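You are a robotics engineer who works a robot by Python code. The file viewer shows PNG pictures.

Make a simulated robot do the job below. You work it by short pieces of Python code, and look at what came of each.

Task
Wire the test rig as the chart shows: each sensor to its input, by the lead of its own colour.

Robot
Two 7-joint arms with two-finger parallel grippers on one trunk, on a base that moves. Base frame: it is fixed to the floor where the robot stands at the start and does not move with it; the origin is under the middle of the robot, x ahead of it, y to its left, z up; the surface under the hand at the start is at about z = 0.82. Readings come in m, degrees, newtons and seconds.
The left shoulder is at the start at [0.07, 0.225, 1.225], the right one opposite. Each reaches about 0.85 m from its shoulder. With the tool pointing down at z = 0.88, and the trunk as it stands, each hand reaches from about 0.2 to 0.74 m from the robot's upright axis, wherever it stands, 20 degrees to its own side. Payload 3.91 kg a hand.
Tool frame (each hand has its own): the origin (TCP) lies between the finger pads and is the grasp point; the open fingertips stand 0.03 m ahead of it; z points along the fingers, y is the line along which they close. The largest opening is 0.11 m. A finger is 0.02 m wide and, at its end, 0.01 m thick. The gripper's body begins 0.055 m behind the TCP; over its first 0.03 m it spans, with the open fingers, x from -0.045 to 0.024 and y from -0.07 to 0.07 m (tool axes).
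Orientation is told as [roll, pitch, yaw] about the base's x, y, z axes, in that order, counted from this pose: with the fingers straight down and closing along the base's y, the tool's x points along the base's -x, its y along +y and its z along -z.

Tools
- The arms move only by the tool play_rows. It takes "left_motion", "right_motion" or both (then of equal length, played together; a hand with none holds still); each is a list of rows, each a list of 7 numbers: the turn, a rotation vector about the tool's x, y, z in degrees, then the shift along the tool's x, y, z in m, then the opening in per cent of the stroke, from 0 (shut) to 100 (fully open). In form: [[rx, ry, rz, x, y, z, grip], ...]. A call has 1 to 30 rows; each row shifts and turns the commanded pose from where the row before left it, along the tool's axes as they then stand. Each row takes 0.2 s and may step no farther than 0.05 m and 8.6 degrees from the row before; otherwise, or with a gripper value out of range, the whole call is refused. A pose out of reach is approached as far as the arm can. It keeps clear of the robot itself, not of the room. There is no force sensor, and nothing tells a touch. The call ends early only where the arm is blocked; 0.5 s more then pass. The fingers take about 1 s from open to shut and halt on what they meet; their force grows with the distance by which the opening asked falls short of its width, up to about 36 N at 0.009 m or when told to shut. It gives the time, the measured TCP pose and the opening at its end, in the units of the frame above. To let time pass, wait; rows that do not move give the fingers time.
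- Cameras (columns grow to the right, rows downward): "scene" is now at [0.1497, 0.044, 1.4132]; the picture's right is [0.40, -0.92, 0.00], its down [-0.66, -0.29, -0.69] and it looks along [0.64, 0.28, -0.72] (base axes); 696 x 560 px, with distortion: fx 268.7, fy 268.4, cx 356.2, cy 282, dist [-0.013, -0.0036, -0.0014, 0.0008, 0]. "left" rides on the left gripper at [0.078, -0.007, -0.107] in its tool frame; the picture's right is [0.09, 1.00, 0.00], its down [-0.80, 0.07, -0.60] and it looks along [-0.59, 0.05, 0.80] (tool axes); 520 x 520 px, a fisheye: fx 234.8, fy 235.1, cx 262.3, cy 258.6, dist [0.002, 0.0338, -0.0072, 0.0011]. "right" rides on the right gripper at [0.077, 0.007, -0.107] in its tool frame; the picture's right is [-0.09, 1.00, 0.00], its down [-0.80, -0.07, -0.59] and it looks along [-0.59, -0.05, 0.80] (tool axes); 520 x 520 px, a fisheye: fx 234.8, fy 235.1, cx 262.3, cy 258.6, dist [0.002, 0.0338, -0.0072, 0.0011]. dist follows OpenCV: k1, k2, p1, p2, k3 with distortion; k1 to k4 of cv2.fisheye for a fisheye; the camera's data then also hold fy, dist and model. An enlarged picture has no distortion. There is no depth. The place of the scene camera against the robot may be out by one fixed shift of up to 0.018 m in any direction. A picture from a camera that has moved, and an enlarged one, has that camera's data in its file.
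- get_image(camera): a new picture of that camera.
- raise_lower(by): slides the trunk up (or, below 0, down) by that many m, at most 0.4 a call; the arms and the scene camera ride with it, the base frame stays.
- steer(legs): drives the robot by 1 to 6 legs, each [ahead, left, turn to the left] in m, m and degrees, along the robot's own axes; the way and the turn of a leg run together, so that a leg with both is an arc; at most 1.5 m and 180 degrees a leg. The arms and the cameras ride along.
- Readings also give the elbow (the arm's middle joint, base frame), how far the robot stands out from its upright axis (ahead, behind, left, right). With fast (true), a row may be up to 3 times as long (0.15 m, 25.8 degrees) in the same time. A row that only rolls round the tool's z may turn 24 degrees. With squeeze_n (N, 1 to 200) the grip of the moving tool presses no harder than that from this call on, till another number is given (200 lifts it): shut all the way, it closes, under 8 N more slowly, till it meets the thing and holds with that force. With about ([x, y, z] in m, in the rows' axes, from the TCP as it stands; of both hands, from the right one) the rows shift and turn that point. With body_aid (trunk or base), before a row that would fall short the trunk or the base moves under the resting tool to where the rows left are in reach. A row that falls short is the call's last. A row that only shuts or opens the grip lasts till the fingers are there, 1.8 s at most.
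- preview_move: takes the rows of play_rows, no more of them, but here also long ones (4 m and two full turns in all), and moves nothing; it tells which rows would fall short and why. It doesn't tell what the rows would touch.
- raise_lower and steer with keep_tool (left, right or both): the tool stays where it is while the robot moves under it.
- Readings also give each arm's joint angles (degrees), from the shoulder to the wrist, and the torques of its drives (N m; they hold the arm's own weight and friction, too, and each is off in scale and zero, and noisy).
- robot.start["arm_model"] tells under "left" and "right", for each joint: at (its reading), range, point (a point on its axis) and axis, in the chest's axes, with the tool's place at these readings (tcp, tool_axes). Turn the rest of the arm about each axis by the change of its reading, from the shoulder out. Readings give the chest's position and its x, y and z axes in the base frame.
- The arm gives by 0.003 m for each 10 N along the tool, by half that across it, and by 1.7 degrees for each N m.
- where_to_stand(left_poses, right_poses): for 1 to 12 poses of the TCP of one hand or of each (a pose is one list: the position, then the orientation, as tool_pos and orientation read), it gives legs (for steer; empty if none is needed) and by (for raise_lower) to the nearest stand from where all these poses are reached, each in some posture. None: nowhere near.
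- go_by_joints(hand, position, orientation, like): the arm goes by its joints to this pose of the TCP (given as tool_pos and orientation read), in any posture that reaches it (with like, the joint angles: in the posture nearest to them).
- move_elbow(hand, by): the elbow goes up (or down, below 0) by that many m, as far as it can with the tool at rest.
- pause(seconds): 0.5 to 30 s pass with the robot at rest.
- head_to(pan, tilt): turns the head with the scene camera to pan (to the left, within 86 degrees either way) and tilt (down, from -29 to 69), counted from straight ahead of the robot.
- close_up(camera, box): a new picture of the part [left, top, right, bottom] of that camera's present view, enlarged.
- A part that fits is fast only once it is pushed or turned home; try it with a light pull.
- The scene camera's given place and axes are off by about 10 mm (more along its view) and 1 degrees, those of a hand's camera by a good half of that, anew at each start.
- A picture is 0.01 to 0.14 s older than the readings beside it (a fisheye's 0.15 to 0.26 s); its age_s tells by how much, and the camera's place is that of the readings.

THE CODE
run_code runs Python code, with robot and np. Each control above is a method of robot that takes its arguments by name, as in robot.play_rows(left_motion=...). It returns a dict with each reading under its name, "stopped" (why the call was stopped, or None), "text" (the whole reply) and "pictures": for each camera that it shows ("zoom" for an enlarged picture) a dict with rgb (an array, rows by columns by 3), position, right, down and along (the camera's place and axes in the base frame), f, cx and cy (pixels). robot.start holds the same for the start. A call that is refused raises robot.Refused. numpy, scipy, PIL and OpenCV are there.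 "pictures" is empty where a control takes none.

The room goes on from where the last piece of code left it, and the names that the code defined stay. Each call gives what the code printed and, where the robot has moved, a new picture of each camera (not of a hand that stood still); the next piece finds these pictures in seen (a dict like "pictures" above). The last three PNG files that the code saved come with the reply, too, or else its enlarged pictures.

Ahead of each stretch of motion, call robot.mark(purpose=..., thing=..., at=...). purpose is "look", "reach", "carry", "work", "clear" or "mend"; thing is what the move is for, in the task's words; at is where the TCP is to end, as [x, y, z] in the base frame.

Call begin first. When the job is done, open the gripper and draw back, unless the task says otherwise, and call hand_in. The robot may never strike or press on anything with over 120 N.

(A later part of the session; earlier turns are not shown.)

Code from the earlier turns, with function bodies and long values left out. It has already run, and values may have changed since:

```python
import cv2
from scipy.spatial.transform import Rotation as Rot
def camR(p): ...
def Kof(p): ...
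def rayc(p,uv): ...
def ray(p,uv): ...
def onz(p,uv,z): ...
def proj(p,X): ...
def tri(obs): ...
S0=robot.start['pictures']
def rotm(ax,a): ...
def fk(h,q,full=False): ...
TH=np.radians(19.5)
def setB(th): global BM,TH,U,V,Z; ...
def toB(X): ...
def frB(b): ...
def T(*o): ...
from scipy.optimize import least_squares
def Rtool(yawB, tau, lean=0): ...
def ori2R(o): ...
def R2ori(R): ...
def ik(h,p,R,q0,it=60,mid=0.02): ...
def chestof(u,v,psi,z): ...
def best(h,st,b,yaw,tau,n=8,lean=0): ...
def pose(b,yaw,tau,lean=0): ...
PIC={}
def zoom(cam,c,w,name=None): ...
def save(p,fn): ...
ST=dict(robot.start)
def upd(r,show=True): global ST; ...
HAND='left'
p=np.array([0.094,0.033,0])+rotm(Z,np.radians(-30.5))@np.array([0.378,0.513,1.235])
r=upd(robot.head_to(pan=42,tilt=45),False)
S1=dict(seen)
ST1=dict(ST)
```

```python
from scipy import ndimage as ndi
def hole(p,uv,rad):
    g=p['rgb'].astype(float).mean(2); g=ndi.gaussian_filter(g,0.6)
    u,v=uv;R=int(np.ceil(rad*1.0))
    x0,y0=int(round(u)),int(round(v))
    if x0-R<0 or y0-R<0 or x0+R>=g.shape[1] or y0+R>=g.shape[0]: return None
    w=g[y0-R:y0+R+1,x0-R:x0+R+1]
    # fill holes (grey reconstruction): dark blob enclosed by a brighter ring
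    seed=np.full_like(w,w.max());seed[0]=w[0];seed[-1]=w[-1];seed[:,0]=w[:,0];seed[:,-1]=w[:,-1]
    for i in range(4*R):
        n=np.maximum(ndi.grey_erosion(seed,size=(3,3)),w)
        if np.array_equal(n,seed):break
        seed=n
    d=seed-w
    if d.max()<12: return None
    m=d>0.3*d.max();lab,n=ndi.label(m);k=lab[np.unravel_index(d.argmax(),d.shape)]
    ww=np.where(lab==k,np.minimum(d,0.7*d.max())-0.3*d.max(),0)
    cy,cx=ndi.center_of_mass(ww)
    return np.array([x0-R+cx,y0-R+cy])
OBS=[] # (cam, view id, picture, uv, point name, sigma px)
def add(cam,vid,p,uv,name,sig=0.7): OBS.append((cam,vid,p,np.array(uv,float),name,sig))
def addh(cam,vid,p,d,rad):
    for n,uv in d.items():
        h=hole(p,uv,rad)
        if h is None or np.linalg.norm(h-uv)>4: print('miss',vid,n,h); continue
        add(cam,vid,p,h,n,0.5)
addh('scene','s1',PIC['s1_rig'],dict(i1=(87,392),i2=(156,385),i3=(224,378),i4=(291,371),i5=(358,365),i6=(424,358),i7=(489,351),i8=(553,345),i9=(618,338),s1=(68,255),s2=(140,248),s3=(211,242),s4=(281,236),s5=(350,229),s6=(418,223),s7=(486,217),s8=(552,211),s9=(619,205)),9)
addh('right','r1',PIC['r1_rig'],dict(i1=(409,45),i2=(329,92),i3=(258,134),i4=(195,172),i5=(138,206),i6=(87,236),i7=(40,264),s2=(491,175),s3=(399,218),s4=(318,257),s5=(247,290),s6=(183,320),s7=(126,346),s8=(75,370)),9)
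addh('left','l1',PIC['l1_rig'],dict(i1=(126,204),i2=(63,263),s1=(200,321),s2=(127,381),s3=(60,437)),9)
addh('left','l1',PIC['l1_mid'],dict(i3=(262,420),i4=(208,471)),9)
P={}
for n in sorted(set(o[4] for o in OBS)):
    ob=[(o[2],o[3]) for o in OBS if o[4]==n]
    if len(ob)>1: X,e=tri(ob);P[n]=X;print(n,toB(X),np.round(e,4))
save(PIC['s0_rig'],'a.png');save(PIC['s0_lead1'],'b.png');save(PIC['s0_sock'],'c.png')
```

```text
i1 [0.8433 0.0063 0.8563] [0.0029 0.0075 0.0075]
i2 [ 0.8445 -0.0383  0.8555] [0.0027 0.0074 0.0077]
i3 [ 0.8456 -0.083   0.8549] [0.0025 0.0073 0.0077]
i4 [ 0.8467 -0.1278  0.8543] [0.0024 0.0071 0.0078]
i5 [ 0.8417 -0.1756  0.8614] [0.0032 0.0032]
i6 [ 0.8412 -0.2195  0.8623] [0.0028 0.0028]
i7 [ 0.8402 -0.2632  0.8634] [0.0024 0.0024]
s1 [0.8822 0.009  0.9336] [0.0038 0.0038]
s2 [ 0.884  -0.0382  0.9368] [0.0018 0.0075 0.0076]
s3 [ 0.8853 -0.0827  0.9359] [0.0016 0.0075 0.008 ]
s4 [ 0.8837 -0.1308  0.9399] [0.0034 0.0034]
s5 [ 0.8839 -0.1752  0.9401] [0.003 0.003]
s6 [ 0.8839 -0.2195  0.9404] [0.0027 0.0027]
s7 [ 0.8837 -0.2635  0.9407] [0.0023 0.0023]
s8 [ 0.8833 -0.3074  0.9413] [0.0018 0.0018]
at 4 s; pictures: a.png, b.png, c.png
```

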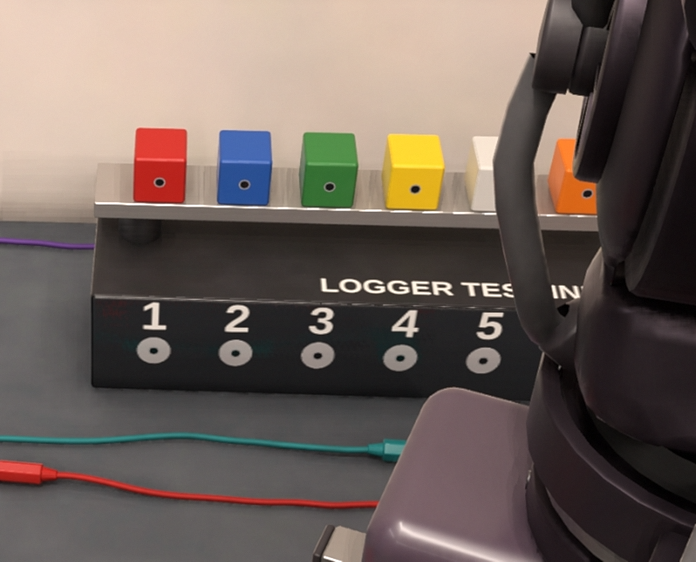

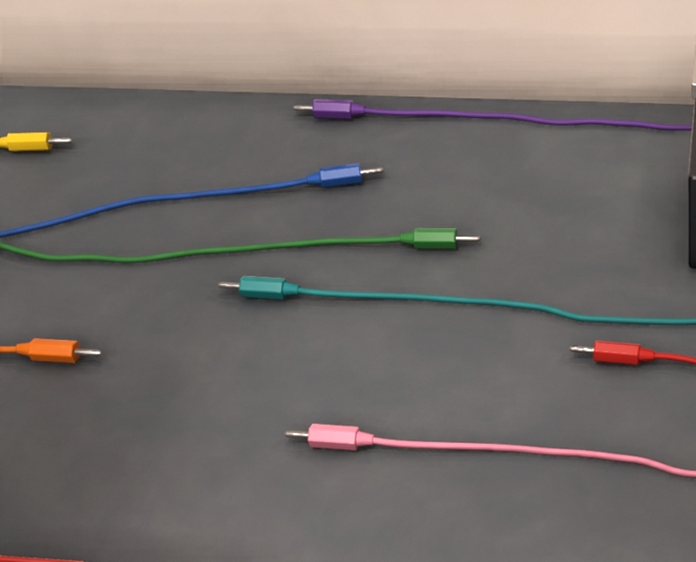

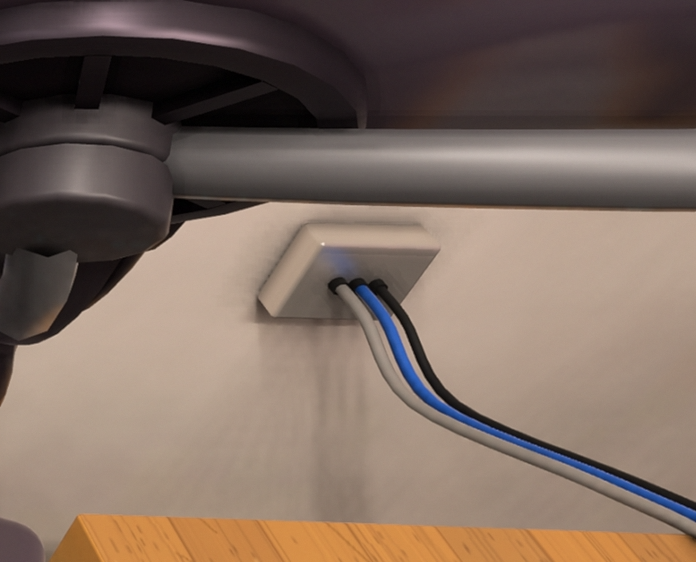

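```python
addh('scene','s0',PIC['s0_rig'],dict(i1=(153,350),i2=(235,353),i3=(318,355),i4=(400,358),i5=(483,361),s1=(160,182),s2=(244,184),s3=(329,187),s4=(415,189),s6=(587,194)),9)
PL=dict(whiteL=[.468,.06],whiteR=[.48,-.345],pinkL=[.70,.205],pinkR=[.70,-.2],redL=[.772,.068],redR=[.77,-.34],tealL=[.81,.27],tealR=[.81,-.14],greenR=[.857,.185],blueR=[.905,.245],purpleL=[.975,.27],yellowR=[.925,.445],orangeR=[.752,.37])
for cam in ('scene','left','right'):
    for n,b in PL.items():
        uv=proj(S1[cam],frB(b+[0.83]))
        if cam=='scene' or np.linalg.norm(uv-260)<262: zoom(cam,uv,116 if cam=='scene' else 80,f'{cam[0]}1_{n}')
for n in ('i1','i5','i9'):
    pass
zoom('scene',(500,235),116,'s1_sock')
def crop(p,X,w=90,sc=2):
    uv=np.round(proj(p,X)).astype(int)
    im=cv2.copyMakeBorder(p['rgb'],400,400,400,400,cv2.BORDER_CONSTANT)
    x,y=uv+400
    if not(w<=x<im.shape[1]-w and w<=y<im.shape[0]-w): return np.zeros((2*w*sc,2*w*sc,3),np.uint8)
    return cv2.resize(im[y-w:y+w,x-w:x+w],None,fx=sc,fy=sc,interpolation=cv2.INTER_CUBIC)
def grid(ims,nc):
    while len(ims)%nc: ims.append(np.zeros_like(ims[0]))
    return np.vstack([np.hstack(ims[i:i+nc]) for i in range(0,len(ims),nc)])
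for c in 'lr':
    save(grid([crop(PIC[f'{c}1_{n}'],frB(b+[.83]),120,1) for n,b in PL.items() if f'{c}1_{n}' in PIC],4),c+'.png')
save(PIC['s1_sock'],'s.png')
```

```text
at 4 s; pictures: l.png, r.png, s.png
```

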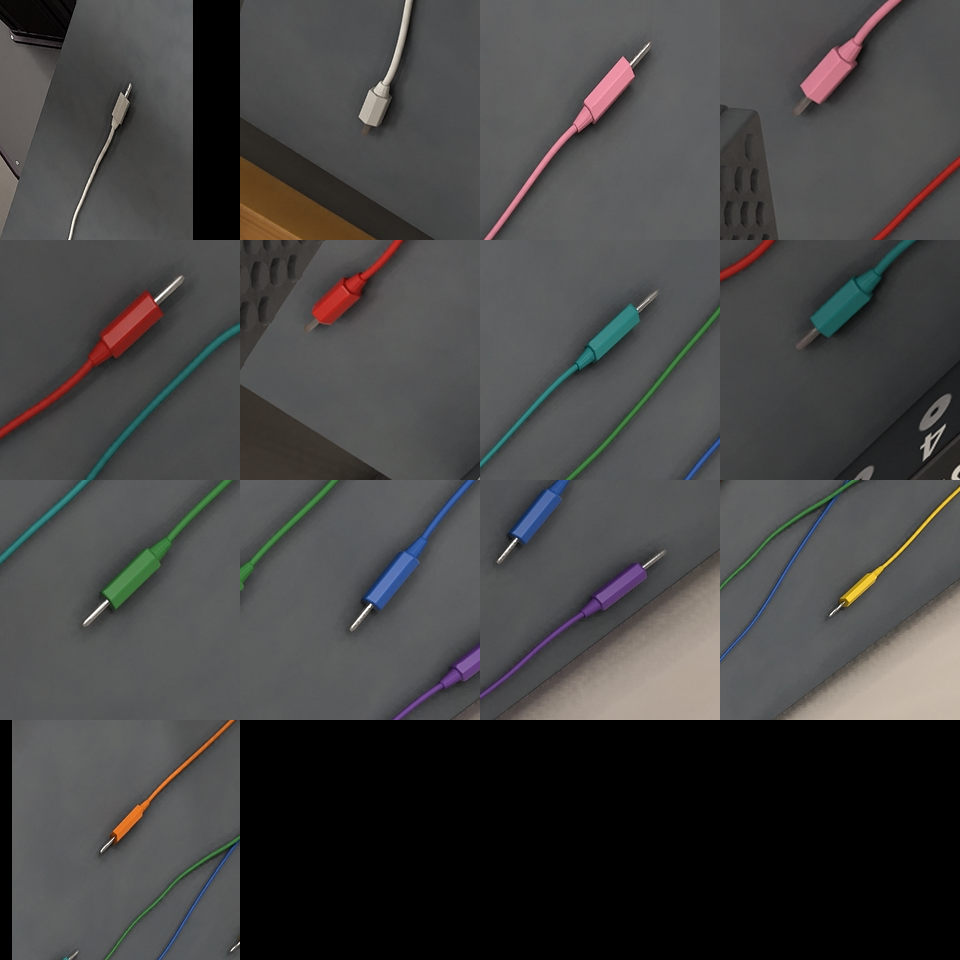

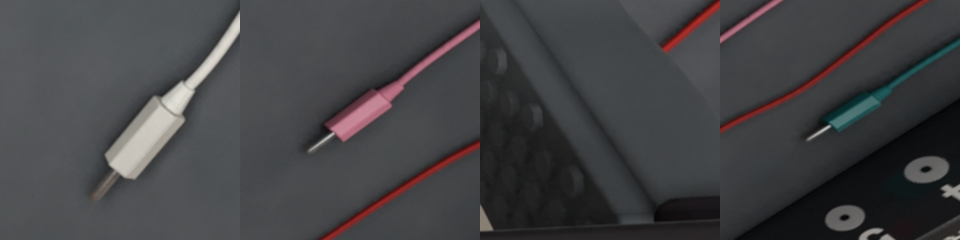

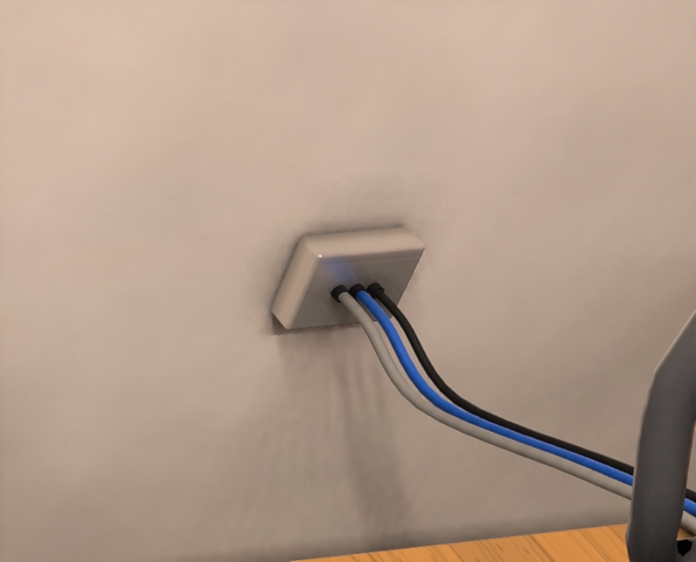

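```python
HUE=dict(red=(0,12),orange=(24,10),yellow=(48,10),green=(118,25),teal=(178,16),blue=(220,16),purple=(275,20),pink=(342,14))
def cmask(rgb,col):
    hsv=cv2.cvtColor(cv2.GaussianBlur(rgb,(0,0),0.8).astype(np.float32)/255,cv2.COLOR_RGB2HSV)
    h,s_,v=hsv[...,0],hsv[...,1],hsv[...,2]
    if col=='white': return (v>0.5)&(s_<0.25)
    c,w=HUE[col];dh=np.abs((h-c+180)%360-180)
    if col=='pink': return (dh<w+4)&(s_>0.2)&(s_<0.65)&(v>0.35)
    if col=='red': return (dh<w)&(s_>0.5)&(v>0.15)
    return (dh<w)&(s_>0.33)&(v>0.13)
def disk(r):
    r=int(round(r));return cv2.getStructuringElement(cv2.MORPH_ELLIPSE,(2*r+1,2*r+1))
def body(p,X,col,maxd=0.03):
    uv=proj(p,X)
    if not(0<uv[0]<p['rgb'].shape[1] and 0<uv[1]<p['rgb'].shape[0]): return None
    dep=(np.array(X)-p['position'])@p['along']
    if dep<=0: return None
    sc=p['f']/dep
    m=cmask(p['rgb'],col).astype(np.uint8)
    m=cv2.morphologyEx(m,cv2.MORPH_CLOSE,disk(max(1,0.001*sc)))
    m=cv2.morphologyEx(m,cv2.MORPH_OPEN,disk(0.0048*sc))
    lab,n=ndi.label(m)
    if n==0: return None
    cs=np.array(ndi.center_of_mass(m,lab,range(1,n+1)))[:,::-1]
    d=np.linalg.norm(cs-uv,axis=1);k=d.argmin()
    if d[k]>maxd*sc*np.linalg.norm(np.array(X)-p['position'])/dep: return None
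    mm=lab==k+1
    if mm[0].any() or mm[-1].any() or mm[:,0].any() or mm[:,-1].any(): return None
    return cs[k],mm
def colof(n): return n[:-1]
for key,p in PIC.items():
    cam={'s':'scene','l':'left','r':'right'}[key[0]];vid=key[:2]
    for n,b in PL.items():
        if vid[1]=='1' and key[3:]!=n: continue
        if any(o[1]==vid and o[4]==n for o in OBS): continue
        o=body(p,frB(b+[.83]),colof(n))
        if o is not None: add(cam,vid,p,o[0],n,1.5)
for n in PL:
    ob=[o for o in OBS if o[4]==n]
    X,e=tri([(o[2],o[3]) for o in ob]);P[n]=X;print(n,[o[1] for o in ob],toB(X),np.round(e,4))
add('scene','s0',PIC['s0_sock'],(324,245),'wallbox',1.5);add('scene','s1',PIC['s1_sock'],(320,256),'wallbox',1.5)
add('scene','s0',PIC['s0_sock'],(257,299),'wall',2);add('scene','s1',PIC['s1_sock'],(271,312),'wall',2)
```

```text
whiteL ['s0', 'r0', 'l0', 's1', 'l1'] [0.463  0.0629 0.8323] [0.0034 0.0066 0.0067 0.0015 0.0057]
whiteR ['s0', 'r0', 's1', 'l1', 'r1'] [ 0.4841 -0.3412  0.8278] [0.0063 0.0066 0.004  0.0088 0.0068]
pinkL ['s0', 'r0', 'l0', 's1', 'l1'] [0.6926 0.207  0.8336] [0.0036 0.0065 0.0074 0.0017 0.0052]
pinkR ['r0', 's1', 'l1', 'r1'] [ 0.688  -0.1941  0.832 ] [0.0018 0.0031 0.0084 0.0066]
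redL ['s0', 'l0', 's1', 'l1'] [0.7646 0.0725 0.8276] [0.0046 0.0055 0.0033 0.0056]
redR ['s1', 'l1'] [ 0.7467 -0.3298  0.8226] [0.005 0.005]
tealL ['s0', 'r0', 'l0', 's1', 'l1'] [0.8021 0.2714 0.8323] [0.0041 0.006  0.0069 0.0021 0.0061]
tealR ['s1', 'l1', 'r1'] [ 0.7983 -0.129   0.8311] [0.0029 0.0074 0.0071]
greenR ['s0', 'r0', 'l0', 's1', 'l1'] [0.8512 0.1884 0.8311] [0.0008 0.006  0.0063 0.0032 0.005 ]
blueR ['s0', 'r0', 'l0', 's1', 'l1'] [0.9057 0.2546 0.8309] [0.0043 0.0058 0.0065 0.0027 0.0061]
purpleL ['s0', 'r0', 's1', 'l1'] [0.9732 0.272  0.8326] [0.0031 0.0046 0.0042 0.0061]
yellowR ['s0', 'l0', 's1', 'l1'] [0.9278 0.4542 0.8278] [0.0046 0.0045 0.0033 0.0061]
orangeR ['s0', 'l0', 's1', 'l1'] [0.7432 0.3736 0.832 ] [0.0058 0.005  0.0019 0.0044]
at 4 s; pictures: none, as the robot has not moved
```

```python
CAL={c:np.zeros(6) for c in ('scene','left','right')}
def cor(p,cam,extra=None):
    c=CAL[cam] if extra is None else extra
    R=camR(p);R=Rot.from_matrix(R).as_matrix()
    R2=R@Rot.from_rotvec(c[:3]).as_matrix()
    q=dict(p);q['position']=np.array(p['position'])+R@c[3:];q['right'],q['down'],q['along']=R2.T
    return q
RIG=np.array([0.843,0.006,0.857,0.0,0.0445,0.04,0.08,0.0]) # u1,v1,z1,yaw,pitch,du,dz,dv
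def sock(n,g=None):
    g=RIG if g is None else g
    k=int(n[1])-1;sn=n[0]=='s'
    a=np.array([np.cos(g[3]),np.sin(g[3]),0]);l=np.array([-np.sin(g[3]),np.cos(g[3]),0])
    return frB(np.array(g[:3])-l*g[4]*k+sn*(a*g[5]+Z*g[6]+l*g[7]))
ZP=0.829
VN={}
def issock(n): return len(n)==2 and n[0] in 'is' and n[1].isdigit()
FLAT=set(PL)
TOOLOBS=[] # (cam, camera-frame ray, point in nominal camera frame, sigma rad)
def BA(sp=0.0006,sr=0.0015,verbose=True):
    global RIG,ZP
    cams=list(CAL);vids=sorted(set(o[1] for o in OBS));pts=sorted(set(o[4] for o in OBS if not issock(o[4])))
    for n in pts:
        if n not in P:
            ob=[(cor(o[2],o[0]),o[3]) for o in OBS if o[4]==n]
            P[n]=tri(ob)[0] if len(ob)>1 else onz(ob[0][0],ob[0][1],ZP)
    N=len(OBS)
    ci=np.array([cams.index(o[0]) for o in OBS]);vi=np.array([vids.index(o[1]) for o in OBS])
    Rn=Rot.from_matrix(np.array([camR(o[2]) for o in OBS])).as_matrix();pos=np.array([o[2]['position'] for o in OBS])
    rc=np.array([rayc(o[2],o[3])[0] for o in OBS]);sig=np.array([o[5]/o[2]['f']*max(r[2],0.4)**1.5 for o,r in zip(OBS,rc)])
    e1=np.cross(rc,[0,1,0]);e1/=np.linalg.norm(e1,axis=1,keepdims=True);e2=np.cross(rc,e1)
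    sn=[a+str(k) for a in 'is' for k in range(1,10)];alln=sn+pts;pi=np.array([alln.index(o[4]) for o in OBS])
    fl=np.array([n in FLAT for n in pts])
    x0=np.r_[np.concatenate([CAL[c] for c in cams]),RIG,ZP,np.concatenate([VN.get(v,np.zeros(6)) for v in vids]),np.concatenate([P[n] for n in pts])]
    nv=len(vids)
    pri=np.r_[[0.017]*3+[0.012]*3,[0.01]*3+[0.005]*3,[0.01]*3+[0.005]*3]
    def f(x,raw=False):
        C=x[:18].reshape(3,6);g=x[18:26];zp=x[26];W=x[27:27+6*nv].reshape(-1,6);X=x[27+6*nv:].reshape(-1,3)
        XX=np.r_[[sock(n,g) for n in sn],X][pi]
        c=C[ci]+W[vi]
        d=np.einsum('nji,nj->ni',Rn,XX-pos)-c[:,3:]
        d=Rot.from_rotvec(-c[:,:3]).apply(d);d/=np.linalg.norm(d,axis=1,keepdims=True)
        r=np.c_[(d*e1).sum(1),(d*e2).sum(1)]/sig[:,None]
        if raw: return r
        ex=[]
        for cam,rr,Xc,sg in TOOLOBS:
            c=C[cams.index(cam)];dd=Rot.from_rotvec(-c[:3]).apply(Xc-c[3:]);ex.append(np.cross(dd/np.linalg.norm(dd),rr)/sg)
        return np.r_[r.ravel(),x[:18]/pri,(W/([sr]*3+[sp]*3)).ravel(),(X[fl,2]-zp)/0.0005,np.ravel(ex)]
    o=least_squares(f,x0,loss='soft_l1',f_scale=2.5,x_scale=0.001)
    x=o.x
    for i,c in enumerate(cams): CAL[c]=x[6*i:6*i+6]
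    RIG=x[18:26];ZP=x[26]
    for i,v in enumerate(vids): VN[v]=x[27+6*i:33+6*i]
    for i,n in enumerate(pts): P[n]=x[27+6*nv+3*i:30+6*nv+3*i]
    sd=np.sqrt(np.diag(np.linalg.pinv(o.jac.T@o.jac)))
    r=f(x,True)
    if verbose:
        for i,c in enumerate(cams): print(c,np.degrees(CAL[c][:3]),CAL[c][3:]*1000,'sd',np.degrees(sd[6*i:6*i+3]).round(2),(sd[6*i+3:6*i+6]*1000).round(1))
        print('RIG',RIG,'sd',sd[18:26]);print('ZP',ZP,sd[26],'rms',np.sqrt((r**2).mean()))
        print('big',[(OBS[i][1],OBS[i][4],r[i].round(1)) for i in range(N) if abs(r[i]).max()>3.5])
    return r
r=BA()
for n in P:
    if not issock(n): print(n,toB(P[n]))
for v in VN: print(v,np.degrees(VN[v][:3]),VN[v][3:]*1000)
a=zoom('left',(165,225),87,'l1_f1');b=zoom('left',(352,238),87,'l1_f2');c=zoom('left',(260,270),260)
```

```text
scene [ 0.6787 -0.5241 -0.1754] [6.5552 7.4111 4.8204] sd [0.16 0.21 0.21] [2.2 3.5 2.9]
left [-0.351  -0.035  -0.3348] [-0.0292  5.3344  1.6093] sd [0.16 0.2  0.24] [4.3 4.  3.6]
right [-0.5372 -0.3855 -0.4385] [-0.269  -5.6093 -3.7557] sd [0.13 0.21 0.24] [2.2 2.9 3.3]
RIG [ 0.8461  0.0051  0.8532  0.0258  0.0448  0.0394  0.0818 -0.    ] sd [0.0055 0.0042 0.0047 0.0051 0.0003 0.0004 0.0006 0.0001]
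ZP 0.8289951979771943 0.004761689732810639 rms 0.7984105652307466
big [('s0', 'greenR', array([-4.8,  0.2])), ('s0', 'purpleL', array([-4.3,  0.3])), ('r0', 'whiteR', array([ 3.7, -1.1])), ('s1', 'orangeR', array([-5.9,  0.6]))]
whiteL [0.4658 0.0585 0.8292]
whiteR [ 0.4858 -0.3436  0.8286]
pinkL [0.697  0.2057 0.8293]
pinkR [ 0.6908 -0.1972  0.8294]
redL [0.7694 0.0702 0.8288]
redR [ 0.7503 -0.3311  0.8289]
tealL [0.807  0.2713 0.8289]
tealR [ 0.8014 -0.1311  0.8292]
greenR [0.8567 0.1873 0.8289]
blueR [0.9111 0.2549 0.8289]
purpleL [0.9791 0.2734 0.8288]
yellowR [0.9311 0.4539 0.8289]
orangeR [0.7479 0.3727 0.8292]
wall [ 1.0607 -0.7176  0.7593]
wallbox [ 1.0383 -0.7191  0.8192]
l0 [0.0209 0.0449 0.0223] [ 0.2933 -0.1648  0.2342]
l1 [-0.0287 -0.0457 -0.0298] [-0.2938  0.2374 -0.2104]
r0 [-0.0188 -0.04   -0.0565] [-0.333   0.1841 -0.143 ]
r1 [0.0074 0.0313 0.0463] [ 0.3288 -0.2602  0.0907]
s0 [-0.0151 -0.0003 -0.0098] [-0.0532 -0.0338 -0.0344]
s1 [ 0.0203 -0.0037  0.0084] [0.0692 0.0518 0.0463]
at 4 s; pictures: 073_zoom.png, 074_zoom.png, 075_zoom.png
```

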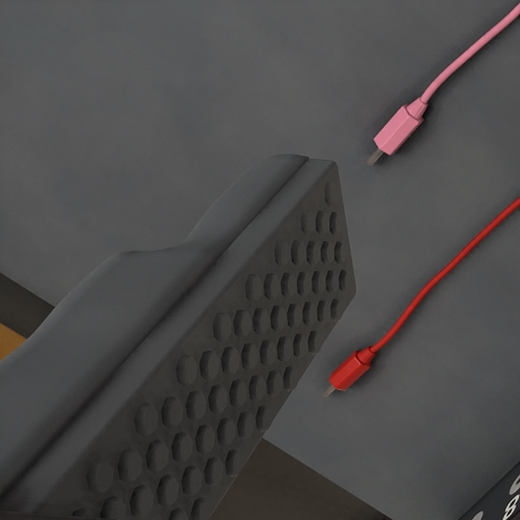

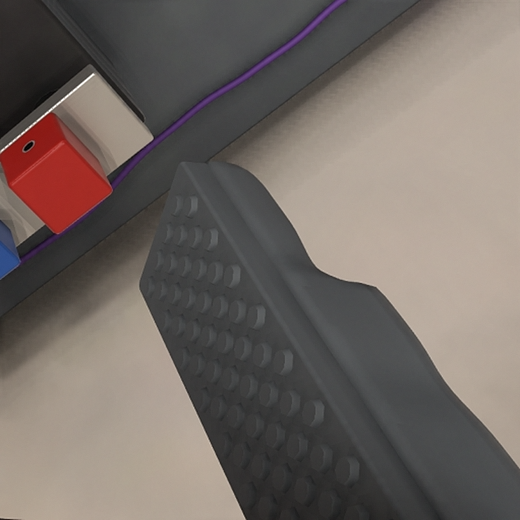

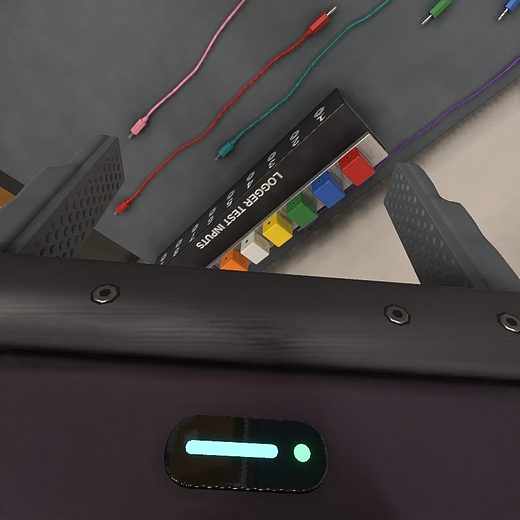

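```python
def toolpose(st,h): return np.array(st[h+'_tool_pos']),ori2R(st[h+'_orientation'])
MOUNT={}
for h in ('left','right'):
    L=[]
    for st,S in ((robot.start,S0),(ST1,S1)):
        p,R=toolpose(st,h);L.append((R.T@(S[h]['position']-p),R.T@camR(S[h])))
        print(h,L[-1][0],L[-1][1].T.ravel())
    MOUNT[h]=(np.mean([l[0] for l in L],0),Rot.from_matrix([l[1] for l in L]).mean().as_matrix())
def tool2cam(h,X): t,R=MOUNT[h]; return R.T@(np.array(X)-t)
def camtool(h,p):
    # the picture p as a camera in the TOOL frame (calibrated)
    q=dict(p);t,R=MOUNT[h];q['position']=t;q['right'],q['down'],q['along']=R.T
    return cor(q,h)
FC=[('l1_f1',(336,161),(0.01,-0.055,0.03)),('l1_f1',(356,291),(-0.01,-0.055,0.03)),('l1_f2',(181,162),(0.01,0.055,0.03)),('l1_f2',(139,287),(-0.01,0.055,0.03))]
for k,uv,X in FC:
    q=camtool('left',PIC[k]);print(uv,proj(q,X),onz(q,uv,0.03))
q=cor(PIC['l1_far'],'left')
for uv in [(520,197),(90,520)]: print('back edge',toB(onz(q,uv,ZP-0.007)))
q=cor(PIC['l1_rig'],'left')
print('rig corner',toB(onz(q,(173,143),ZP-0.007)),toB(onz(q,(296,298),ZP-0.007)),'edge',toB(onz(q,(520,205),ZP-0.007)))
qs=cor(PIC['s1_rig'],'scene')
print('logger top fl',T((q,(191,181)),(qs,(27,355))))
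print('shelf fl top',T((q,(254,260)),(qs,(20,276))),'bl',T((q,(303,314)),(qs,(21,243))))
print('logger fr',toB(onz(qs,(657,362),ZP-0.007)))
q=cor(S1['scene'],'scene')
for uv in [(507,411),(280,450),(430,262),(110,265)]: print('edge',toB(onz(q,uv,ZP-0.007)))
save(PIC['r1_whiteR'],'a.png');save(PIC['l1_redL'],'b.png');save(PIC['l1_greenR'],'c.png')
```

```text
left [ 0.0773 -0.0088 -0.1069] [ 0.087   0.9962 -0.0006 -0.8003  0.0695 -0.5956 -0.5934  0.0524  0.8032]
left [ 0.0775 -0.0065 -0.1054] [ 0.0866  0.9962  0.0015 -0.8008  0.0705 -0.5947 -0.5925  0.0503  0.8039]
right [ 0.0752  0.0068 -0.1069] [-0.0886  0.996  -0.0007 -0.801  -0.0717 -0.5943 -0.5921 -0.0521  0.8042]
right [ 0.077   0.0079 -0.1072] [-0.0889  0.996   0.0018 -0.8002 -0.0704 -0.5956 -0.5931 -0.0544  0.8033]
(336, 161) [378.2661 165.4461] [ 0.0101 -0.0604  0.03  ]
(356, 291) [396.0607 299.6053] [-0.0091 -0.0605  0.03  ]
(181, 162) [204.1935 160.0064] [0.0094 0.052  0.03  ]
(139, 287) [159.8762 287.3177] [-0.0102  0.052   0.03  ]
back edge [1.0024 0.4584 0.822 ]
back edge [1.0087 0.1554 0.822 ]
rig corner [0.8496 0.0402 0.822 ] [0.97  0.038 0.822] edge [1.0091 0.1573 0.822 ]
logger top fl (array([0.8491, 0.0389, 0.8859]), array([0.0005, 0.0005]))
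shelf fl top (array([0.8866, 0.0399, 0.9199]), array([0.001, 0.001])) bl (array([0.9271, 0.0415, 0.9167]), array([0.0004, 0.0004]))
logger fr [ 0.8616 -0.3886  0.822 ]
edge [ 0.4027 -0.4182  0.822 ]
edge [0.3878 0.0467 0.822 ]
edge [ 0.887 -0.408  0.822]
edge [1.0068 0.6651 0.822 ]
at 4 s; pictures: a.png, b.png, c.png
```

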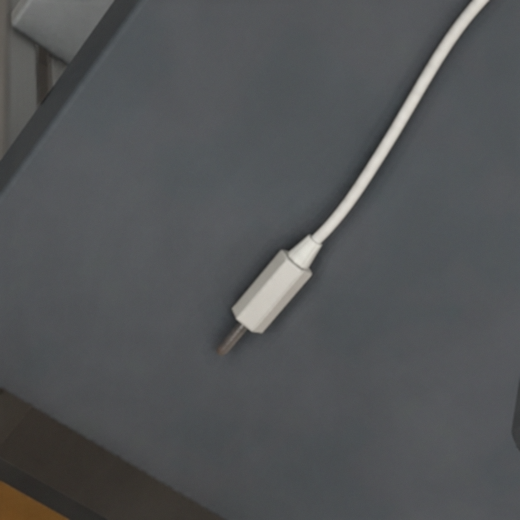

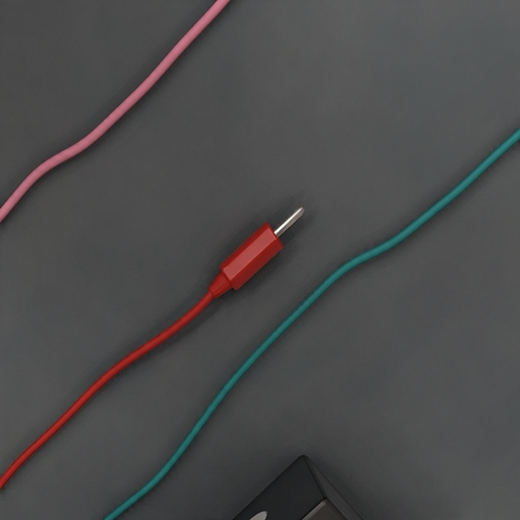

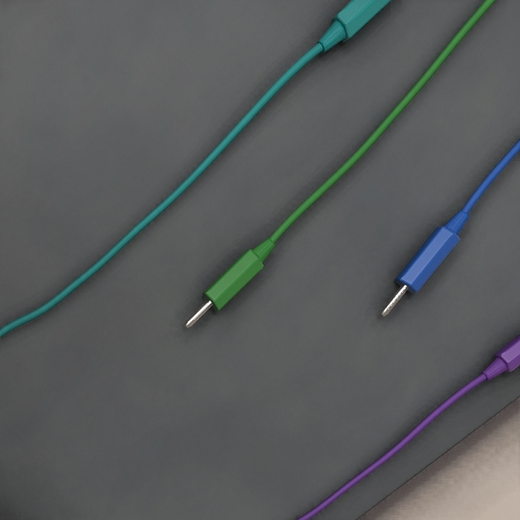

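```python
def mk(sg):
    a=np.radians(5.0)*sg;p=np.radians(36.5);Rz=rotm(Z,-a)
    al=Rz@np.array([-np.sin(p),0,np.cos(p)]);ri=Rz@np.array([0,1.,0])
    return Rz@np.array([0.078,0,-0.107]),np.array([ri,np.cross(al,ri),al]).T
MOUNT={'left':mk(1),'right':mk(-1)}
print(MOUNT['left'])
def campose2tool(h,p):
    t,R=MOUNT[h];Rt=Rot.from_matrix(camR(p)).as_matrix()@R.T
    return np.array(p['position'])-Rt@t,Rt
for st,S in ((robot.start,S0),(ST1,S1)):
    for h in ('left','right'):
        p,R=campose2tool(h,S[h]);print(h,p,R2ori(R),st[h+'_tool_pos'],st[h+'_orientation'])
TOOLOBS.clear()
for k,uv,X in FC:
    X=np.array(X);X[1]=np.sign(X[1])*0.056
    TOOLOBS.append(('left',rayc(PIC[k],uv)[0],tool2cam('left',X),0.003))
r=BA()
for k,uv,X in FC:
    q=camtool('left',PIC[k]);print(uv,onz(q,uv,0.03))
for n in PL: print(n,toB(P[n]))
q=cor(PIC['l1_redL'],'left')
for n,uv in dict(tip=(303,209),front=(274,235),back=(227,281),cone=(211,296),e1=(264,224),e2=(284,246)).items(): print(n,toB(onz(q,uv,ZP)))
q=cor(PIC['l1_greenR'],'left')
for n,uv in dict(tip=(186,327),front=(211,302),back=(256,256),cone=(272,240)).items(): print(n,toB(onz(q,uv,ZP)))
```

```text
(array([ 0.0777, -0.0068, -0.107 ]), array([[ 0.0872, -0.8008, -0.5926],
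       [ 0.9962,  0.0701,  0.0518],
       [ 0.    , -0.5948,  0.8039]]))
left [0.3783 0.5115 1.2353] [-0.0583  0.0437  0.0896] [0.3778, 0.5134, 1.2354] [-0.1, 0.1, 0.1]
right [0.3773 0.0197 1.106 ] [-0.0546  0.0303 -0.0848] [0.3749, 0.0197, 1.1061] [-0.1, 0.0, 0.0]
left [0.6837 0.2641 1.2341] [ -0.0876   0.2014 -29.9312] [0.6835, 0.2641, 1.2357] [0.0, 0.2, -29.9]
right [ 0.4366 -0.1617  1.1051] [ -0.1075   0.155  -30.002 ] [0.4356, -0.1619, 1.1048] [0.0, 0.2, -29.9]
scene [ 0.6613 -0.5835 -0.25  ] [5.9024 7.1848 6.0604] sd [0.16 0.13 0.12] [1.5 2.2 1.4]
left [-0.3236  0.0009 -0.449 ] [3.2118 5.3828 3.093 ] sd [0.15 0.14 0.13] [0.5 0.5 0.7]
right [-0.5335 -0.3398 -0.5246] [ 0.9884 -5.7406 -1.9352] sd [0.13 0.15 0.14] [1.5 1.6 1.7]
RIG [ 0.8495  0.0069  0.85    0.0277  0.045   0.0396  0.0821 -0.    ] sd [0.0017 0.0011 0.0017 0.0027 0.0001 0.0003 0.0004 0.0001]
ZP 0.8257965210101256 0.0017965265943164215 rms 0.799343820363935
big [('s0', 'greenR', array([-4.8,  0.2])), ('s0', 'purpleL', array([-4.3,  0.3])), ('r0', 'whiteR', array([ 3.7, -1.1])), ('s1', 'orangeR', array([-5.9,  0.7]))]
(336, 161) [ 0.0099 -0.056   0.03  ]
(356, 291) [-0.0092 -0.056   0.03  ]
(181, 162) [0.0095 0.0561 0.03  ]
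(139, 287) [-0.0101  0.0561  0.03  ]
whiteL [0.4676 0.0599 0.826 ]
whiteR [ 0.4883 -0.3438  0.8254]
pinkL [0.6994 0.2081 0.8261]
pinkR [ 0.6939 -0.1965  0.8262]
redL [0.7724 0.0722 0.8256]
redR [ 0.7539 -0.3308  0.8257]
tealL [0.8097 0.2741 0.8257]
tealR [ 0.8048 -0.1299  0.8259]
greenR [0.8597 0.1899 0.8257]
blueR [0.9141 0.2577 0.8257]
purpleL [0.9824 0.2764 0.8256]
yellowR [0.9339 0.4575 0.8257]
orangeR [0.7502 0.3757 0.826 ]
tip [0.7745 0.0993 0.8258]
front [0.7735 0.0855 0.8258]
back [0.773  0.0615 0.8258]
cone [0.7727 0.0533 0.8258]
e1 [0.7678 0.085  0.8258]
e2 [0.7794 0.086  0.8258]
tip [0.8624 0.163  0.8258]
front [0.8614 0.1768 0.8258]
back [0.8591 0.201  0.8258]
cone [0.8585 0.2092 0.8258]
at 4 s; pictures: none, as the robot has not moved
```

```python
# align the bench frame with the rig
i1=sock('i1');setB(TH+RIG[3]);RIG[:3]=toB(i1);RIG[3]=0;print(np.degrees(TH),RIG)
for n in PL: PL[n]=list(toB(P[n])[:2])
PD=dict(L=0.024,D=0.0115,pin=0.014,pr=0.00175,cl=0.008,c0=0.004,c1=0.0022,n=8)
def ring(x,r,n,ph=0): a=ph+np.arange(n)*2*np.pi/n; return np.c_[np.full(n,x),r*np.cos(a),r*np.sin(a)]
def parts(d=None,roll=0):
    d=d or PD;n=d['n'];r=d['D']/2/np.cos(np.pi/n);ph=np.pi/2+np.pi/n+roll;L=d['L']/2
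    return dict(body=np.r_[ring(-L,r,n,ph),ring(L,r,n,ph)],cone=np.r_[ring(-L,d['c0'],12),ring(-L-d['cl'],d['c1'],12)],pin=np.r_[ring(L,d['pr'],12),ring(L+d['pin']-0.0015,d['pr'],12),ring(L+d['pin'],d['pr']*0.4,12)])
def plugR(yaw,pitch=0): return rotm(Z,TH+yaw)@rotm([0,1,0],-pitch)
from scipy.spatial import ConvexHull
def sdhull(pts,uv):
    E=ConvexHull(pts).equations; return (uv@E[:,:2].T+E[:,2]).max(1)
def contour(p,col,uv,rad):
    m=cmask(p['rgb'],col).astype(np.uint8)
    m=cv2.morphologyEx(m,cv2.MORPH_CLOSE,disk(2))
    cs,_=cv2.findContours(m,cv2.RETR_EXTERNAL,cv2.CHAIN_APPROX_NONE)
    c=np.concatenate([k[:,0] for k in cs if len(k)>30]).astype(float)
    return c[np.linalg.norm(c-uv,axis=1)<rad]
def fitplug(views,col,X0,yaw0,zfix=True,pitchfree=False):
    # views: calibrated pictures; returns centre, yaw(deg, bench), pitch
    X=np.array(X0,float);cs=[]
    for q in views:
        o=body(q,X,col)
        uv=o[0] if o is not None else proj(q,X)
        sc=q['f']/((X-q['position'])@q['along'])
        cs.append((q,contour(q,col,uv,0.022*sc*1.1),sc,uv))
    X=onz(cs[0][0],cs[0][3],X[2])
    pa=parts()
    def f(x):
        C=x[:3].copy()
        if zfix: C[2]=X0[2]
        R=plugR(x[3],x[4] if pitchfree else 0);out=[]
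        for q,c,sc,_ in cs:
            d=np.minimum(sdhull(proj(q,C+pa['body']@R.T),c),sdhull(proj(q,C+pa['cone']@R.T),c))
            out.append((d+0.5)/sc*1000)
        return np.concatenate(out)
    bo=None
    for dy in (0,-0.4,0.4):
        x=np.r_[X,np.radians(yaw0)+dy,0]
        for fs in (1.0,0.25): o=least_squares(f,x,loss='cauchy',f_scale=fs,x_scale=[.001,.001,.001,.05,.05]);x=o.x
        if bo is None or o.cost<bo.cost: bo=o
    x=bo.x
    if zfix: x[2]=X0[2]
    return x[:3],np.degrees(x[3]),np.degrees(x[4]) if pitchfree else 0,np.median(abs(bo.fun))
def overlay(q,C,R,sc=2,w=130,roll=0,cen=None):
    uv0=np.round(proj(q,C if cen is None else cen)).astype(int)
    im=crop(q,C if cen is None else cen,w,sc).copy()
    for k,v in parts(roll=roll).items():
        u=proj(q,C+v@R.T);u=u[ConvexHull(u).vertices];u=(u-uv0+w+0.5)*sc-0.5
        cv2.polylines(im,[np.round(u*16).astype(np.int32)],True,(255,255,0) if k!='pin' else (0,255,255),1,cv2.LINE_AA,4)
    return im
YAW={};ims=[]
for n in PL:
    vs=[cor(PIC[f'{c[0]}1_{n}'],c) for c in ('left','scene') if f'{c[0]}1_{n}' in PIC]
    X,y,_,e=fitplug(vs,colof(n),np.r_[P[n][:2],ZP],90 if n[-1]=='L' else -90)
    YAW[n]=y;PL[n]=list(toB(X)[:2]);print(n,toB(X),round(y,1),round(e,2));ims.append(overlay(vs[0],X,plugR(np.radians(y)),2,70))
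save(grid(ims,4),'a.png')
```

```text
21.084616490431685 [ 0.8494 -0.0166  0.85    0.      0.045   0.0396  0.0821 -0.    ]
whiteL [0.4678 0.0477 0.8258] 92.9 1.08
whiteR [ 0.4781 -0.357   0.8258] -88.1 0.53
pinkL [0.7049 0.1893 0.8258] 87.6 0.27
pinkR [ 0.688  -0.215   0.8258] -92.3 0.41
redL [0.7744 0.052  0.8258] 85.6 0.53
redR [ 0.7435 -0.3509  0.8258] -95.5 0.66
tealL [0.8168 0.2518 0.8258] 87.6 0.47
tealR [ 0.8007 -0.1525  0.8258] -91.8 0.43
greenR [0.8643 0.1652 0.8258] -88.4 0.41
blueR [0.9211 0.2316 0.8258] -72.8 0.44
purpleL [0.9896 0.2495 0.8258] 90.0 0.47
yellowR [0.9451 0.4296 0.8258] -82.1 0.44
orangeR [0.7598 0.354  0.8258] -92.4 0.77
at 4 s; pictures: a.png
```

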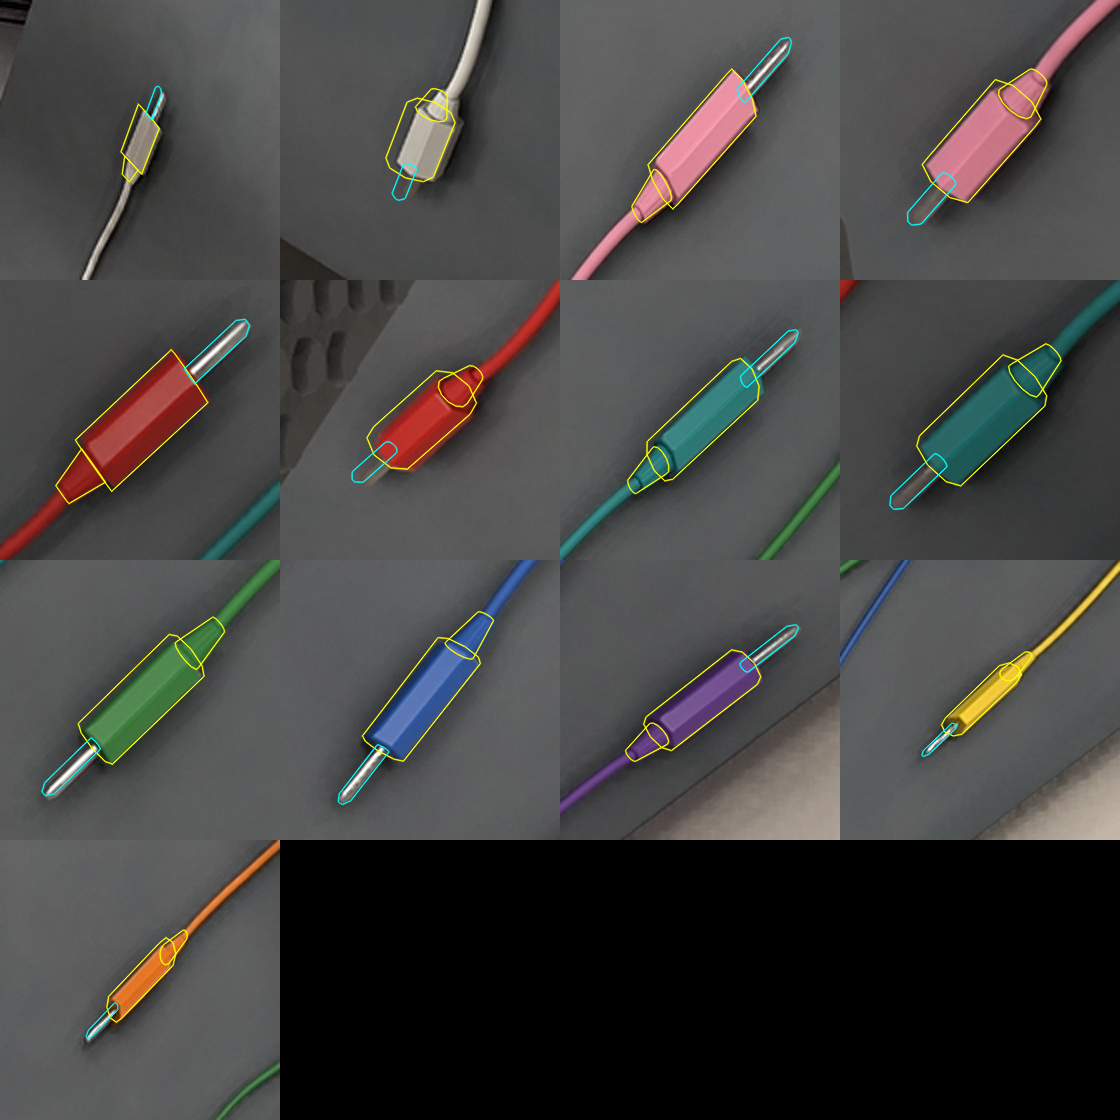

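```python
from scipy.spatial.transform import Slerp
from scipy.interpolate import CubicSpline, PchipInterpolator
CMD={h:toolpose(ST,h) for h in ('left','right')}
GRIP={'left':100.,'right':100.}
def R2par(R):
    # (yaw,tau,lean) of Rtool
    o=least_squares(lambda x:Rot.from_matrix(Rtool(*x)@R.T).as_rotvec(),[np.degrees(np.arctan2(-R[0,1],R[1,1])-TH),10,0]); x=o.x; x[0]=(x[0]+180)%360-180; return x
def mkpath(h,wps,vmax=0.044,wmax=7.5,rnd=0.06,nmin=2,start=None,ease=1.5):
    """wps: list of (TCP pos in bench frame, (yaw,tau,lean), grip). Rounded polyline; returns list of (p,R,grip)"""
    p0,R0_=start or CMD[h];a0=R2par(R0_);a0[0]+=360*np.round((wps[0][1][0]-a0[0])/360) if abs(wps[0][1][0]-a0[0])>300 else 0
    K=np.array([np.r_[toB(p0),a0,GRIP[h]]]+[np.r_[b,a,g] for b,a,g in wps])
    def cost(d): return np.maximum(np.linalg.norm(d[...,:3],axis=-1)/vmax,np.linalg.norm(d[...,3:6],axis=-1)/wmax)
    pts=[K[0]]
    for i in range(1,len(K)-1):
        la=np.linalg.norm(K[i,:3]-K[i-1,:3]);lb=np.linalg.norm(K[i+1,:3]-K[i,:3])
        r=rnd[i-1] if np.ndim(rnd) else rnd
        A=K[i]+(K[i-1]-K[i])*min(0.5,r/max(la,1e-6));Bq=K[i]+(K[i+1]-K[i])*min(0.5,r/max(lb,1e-6))
        for t in np.linspace(0,1,15): pts.append((1-t)**2*A+2*t*(1-t)*K[i]+t*t*Bq)
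    pts.append(K[-1]);pts=np.array(pts)
    s_=np.r_[0,np.cumsum(cost(np.diff(pts,axis=0))+1e-9)];S=s_[-1]
    n=max(nmin,int(np.ceil(S+2*ease*0.75)))
    while True:
        t=np.arange(n)+0.5;w=np.minimum(1,np.minimum(t,n-t)/(ease+0.75));w*=S/w.sum()
        if w.max()<=1.02: break
        n+=1
    ss=np.cumsum(w);Q=np.array([np.interp(ss,s_,pts[:,k]) for k in range(7)]).T
    return [(frB(q[:3]),Rtool(*q[3:6]),float(np.clip(q[6],0,100))) for q in Q]
def torows(h,path,start=None):
    p,R=start or CMD[h];rows=[]
    for p2,R2,g in path:
        rows.append([float(x) for x in np.r_[np.degrees(Rot.from_matrix(R.T@R2).as_rotvec()),R.T@(p2-p),g]]);p,R=p2,R2
    return rows
def chest(st=None):
    st=st or ST;return np.array(st['chest position']),Rot.from_matrix(np.array(st['chest axes']).T).as_matrix()
def sim(h,path,q=None,ch=None,every=3,mid=0.01):
    q=np.array(ST[h+'_joint angles'] if q is None else q,float);c,Rc=ch or chest()
    for i,(p,R,g) in enumerate(path):
        q,e,Pj=ik(h,Rc.T@(p-c),Rc.T@R,q,it=16,mid=mid)
        if every and (i%every==every-1 or i==len(path)-1 or e>0.003): print(i,toB(p).round(3),q.round(),'elb',toB(c+Rc@Pj[3]).round(2),round(e,4))
    return q
def play(left=None,right=None,show=True,**kw):
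    ps={k:list(v) for k,v in (('left',left),('right',right)) if v}
    n=max(len(v) for v in ps.values())
    for v in ps.values(): v+= [v[-1]]*(n-len(v))
    for i in range(0,n,30):
        a={h+'_motion':torows(h,v[i:i+30]) for h,v in ps.items()}
        r=robot.play_rows(**a,**kw)
        for h,v in ps.items(): e=v[min(i+30,n)-1];CMD[h]=(e[0],e[1]);GRIP[h]=e[2]
        upd(r,show if len(ps)==1 or not show else 'both')
        for h in ps:
            p,R=toolpose(ST,h)
            if show: print('  ',h,'meas-cmd mm',(toB(p-CMD[h][0])*1000).round(1),'deg',toB(np.degrees(Rot.from_matrix(R@CMD[h][1].T).as_rotvec())).round(2))
        if r['stopped']:
            print(r['text'])
            for h in ps: CMD[h]=toolpose(ST,h)
            break
    return r
def prev(h,path): 
    return robot.preview_move(**{h+'_motion':torows(h,path)[:30]})['text']
TAU=20;GZ=0.0268;GB=0.003   # plug axis is GZ ahead of the TCP; grip GB behind the body's middle
def grasp_tcp(C,yaw,tau=None,lean=0,clear=0.0015):
    tau=TAU if tau is None else tau
    R=Rtool(yaw,tau,lean);d=plugR(np.radians(yaw))[:,0]
    low=0.03*np.cos(np.radians(tau))+0.01*np.sin(np.radians(tau))
    gz=(low-(PD['D']/2-clear))/np.cos(np.radians(tau))
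    # middle of the fingertip edge lies GB behind the plug's middle
    p=np.array(C)-gz*R[:,2]-d*(GB+(0.03-gz)*np.sin(np.radians(tau)))
    return toB(p),R
n='tealR';C=frB(PL[n]+[ZP]);g,R=grasp_tcp(C,YAW[n]);print(g)
pre=g+[0,0,0.06]
pl=mkpath('left',[(pre+[0,0,0.07],(YAW[n],TAU,0),30),(pre,(YAW[n],TAU,0),30)])
sim('left',pl);print(prev('left',pl))
pr=mkpath('right',[([0.12,-0.34,1.15],(-105,0,0),100)])
sim('right',pr);print(prev('right',pr))
```

```text
[ 0.8011 -0.1392  0.8532]
2 [ 0.751 -0.036  1.169] [ -3. 137.  -6.  93. -69.  46.  93.] elb [0.5  0.16 1.44] 0.0
5 [ 0.78  -0.095  1.063] [-16. 125.  -0.  93. -52.  35.  85.] elb [0.55 0.16 1.39] 0.0
8 [ 0.801 -0.139  0.95 ] [-43. 122.  10.  83. -32.  33.  78.] elb [0.59 0.12 1.33] 0.0
10 [ 0.801 -0.139  0.913] [-50. 122.  11.  81. -27.  32.  79.] elb [0.6  0.11 1.31] 0.0
every row is in reach
2 [ 0.293 -0.316  1.116] [ 139.   20. -108.  120.  -66.   40. -156.] elb [ 0.02 -0.43  1.44] 0.0
5 [ 0.205 -0.328  1.133] [ 143.   38. -103.  135.  -74.   44. -137.] elb [-0.07 -0.45  1.42] 0.0
8 [ 0.127 -0.339  1.149] [ 149.   54.  -99.  144.  -84.   52. -127.] elb [-0.15 -0.45  1.39] 0.0131
9 [ 0.12 -0.34  1.15] [ 152.   56. -101.  144.  -84.   53. -126.] elb [-0.16 -0.44  1.39] 0.0215
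right hand would fall short: row 9, 10 (row 9: joint 4, 5 at its end (1 is at the shoulder); short by 0.014 m and 3.0 degrees; the last pose is in reach with the trunk moved by -0.05 m; with body_aid the robot looks for a place from which the rows are in reach)
at 4 s; pictures: scene
```

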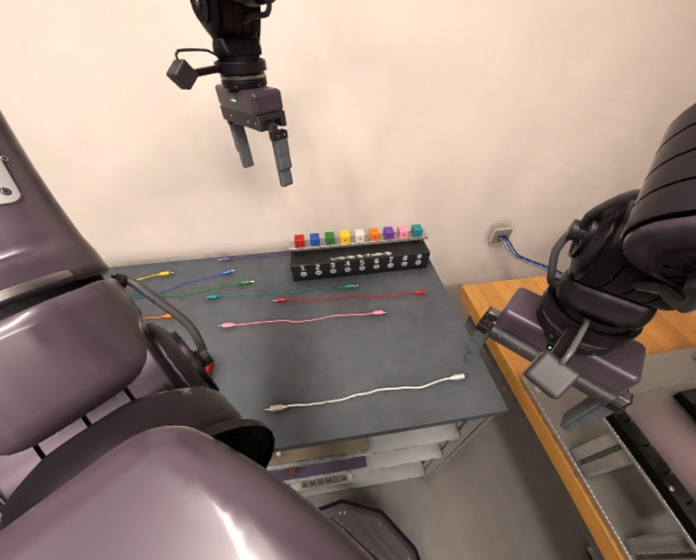

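```python
pr=mkpath('right',[([0.18,-0.38,1.11],(-85,0,0),100)])
sim('right',pr,every=99);t=prev('right',pr);print(t)
def mark(pu,th,b): robot.mark(purpose=pu,thing=th,at=[float(x) for x in frB(b)])
if 'every row' in t:
    mark('reach','teal lead, first plug',g)
    r=play(left=pl,right=pr)
    q=cor(robot.get_image(camera='left')['pictures']['left'],'left')
    z=zoom('left',proj(q,C),87,'l2_tealR')
```

```text
6 [ 0.18 -0.38  1.11] [ 142.   46. -110.  135.  -78.   37. -150.] elb [-0.1  -0.46  1.39] 0.0
every row is in reach
t 6.9 stopped None
  left B [ 0.8    -0.1395  0.9142] ori [  0.2    -20.2    -91.6846] w 0.0329 q [-48.4, 121.0, 11.0, 83.0, -28.4, 30.3, 78.1] elb [0.5972 0.1172 1.3144]
  right B [ 0.1776 -0.3799  1.1111] ori [ -0.1     -0.1    -84.9846] w 0.1101 q [147.3, 45.9, -115.2, 136.7, -74.3, 38.9, -148.5] elb [-0.1113 -0.4466  1.4075]
  robot B [ 0.099  -0.0283] -51.2 chest z 1.2243
   left meas-cmd mm [-1.1 -0.3  1. ] deg [-0.21 -0.18  0.16]
   right meas-cmd mm [-2.4  0.1  1.1] deg [-0.11  0.09  0.02]
at 7 s; pictures: scene, right, left, 082_zoom.png
```

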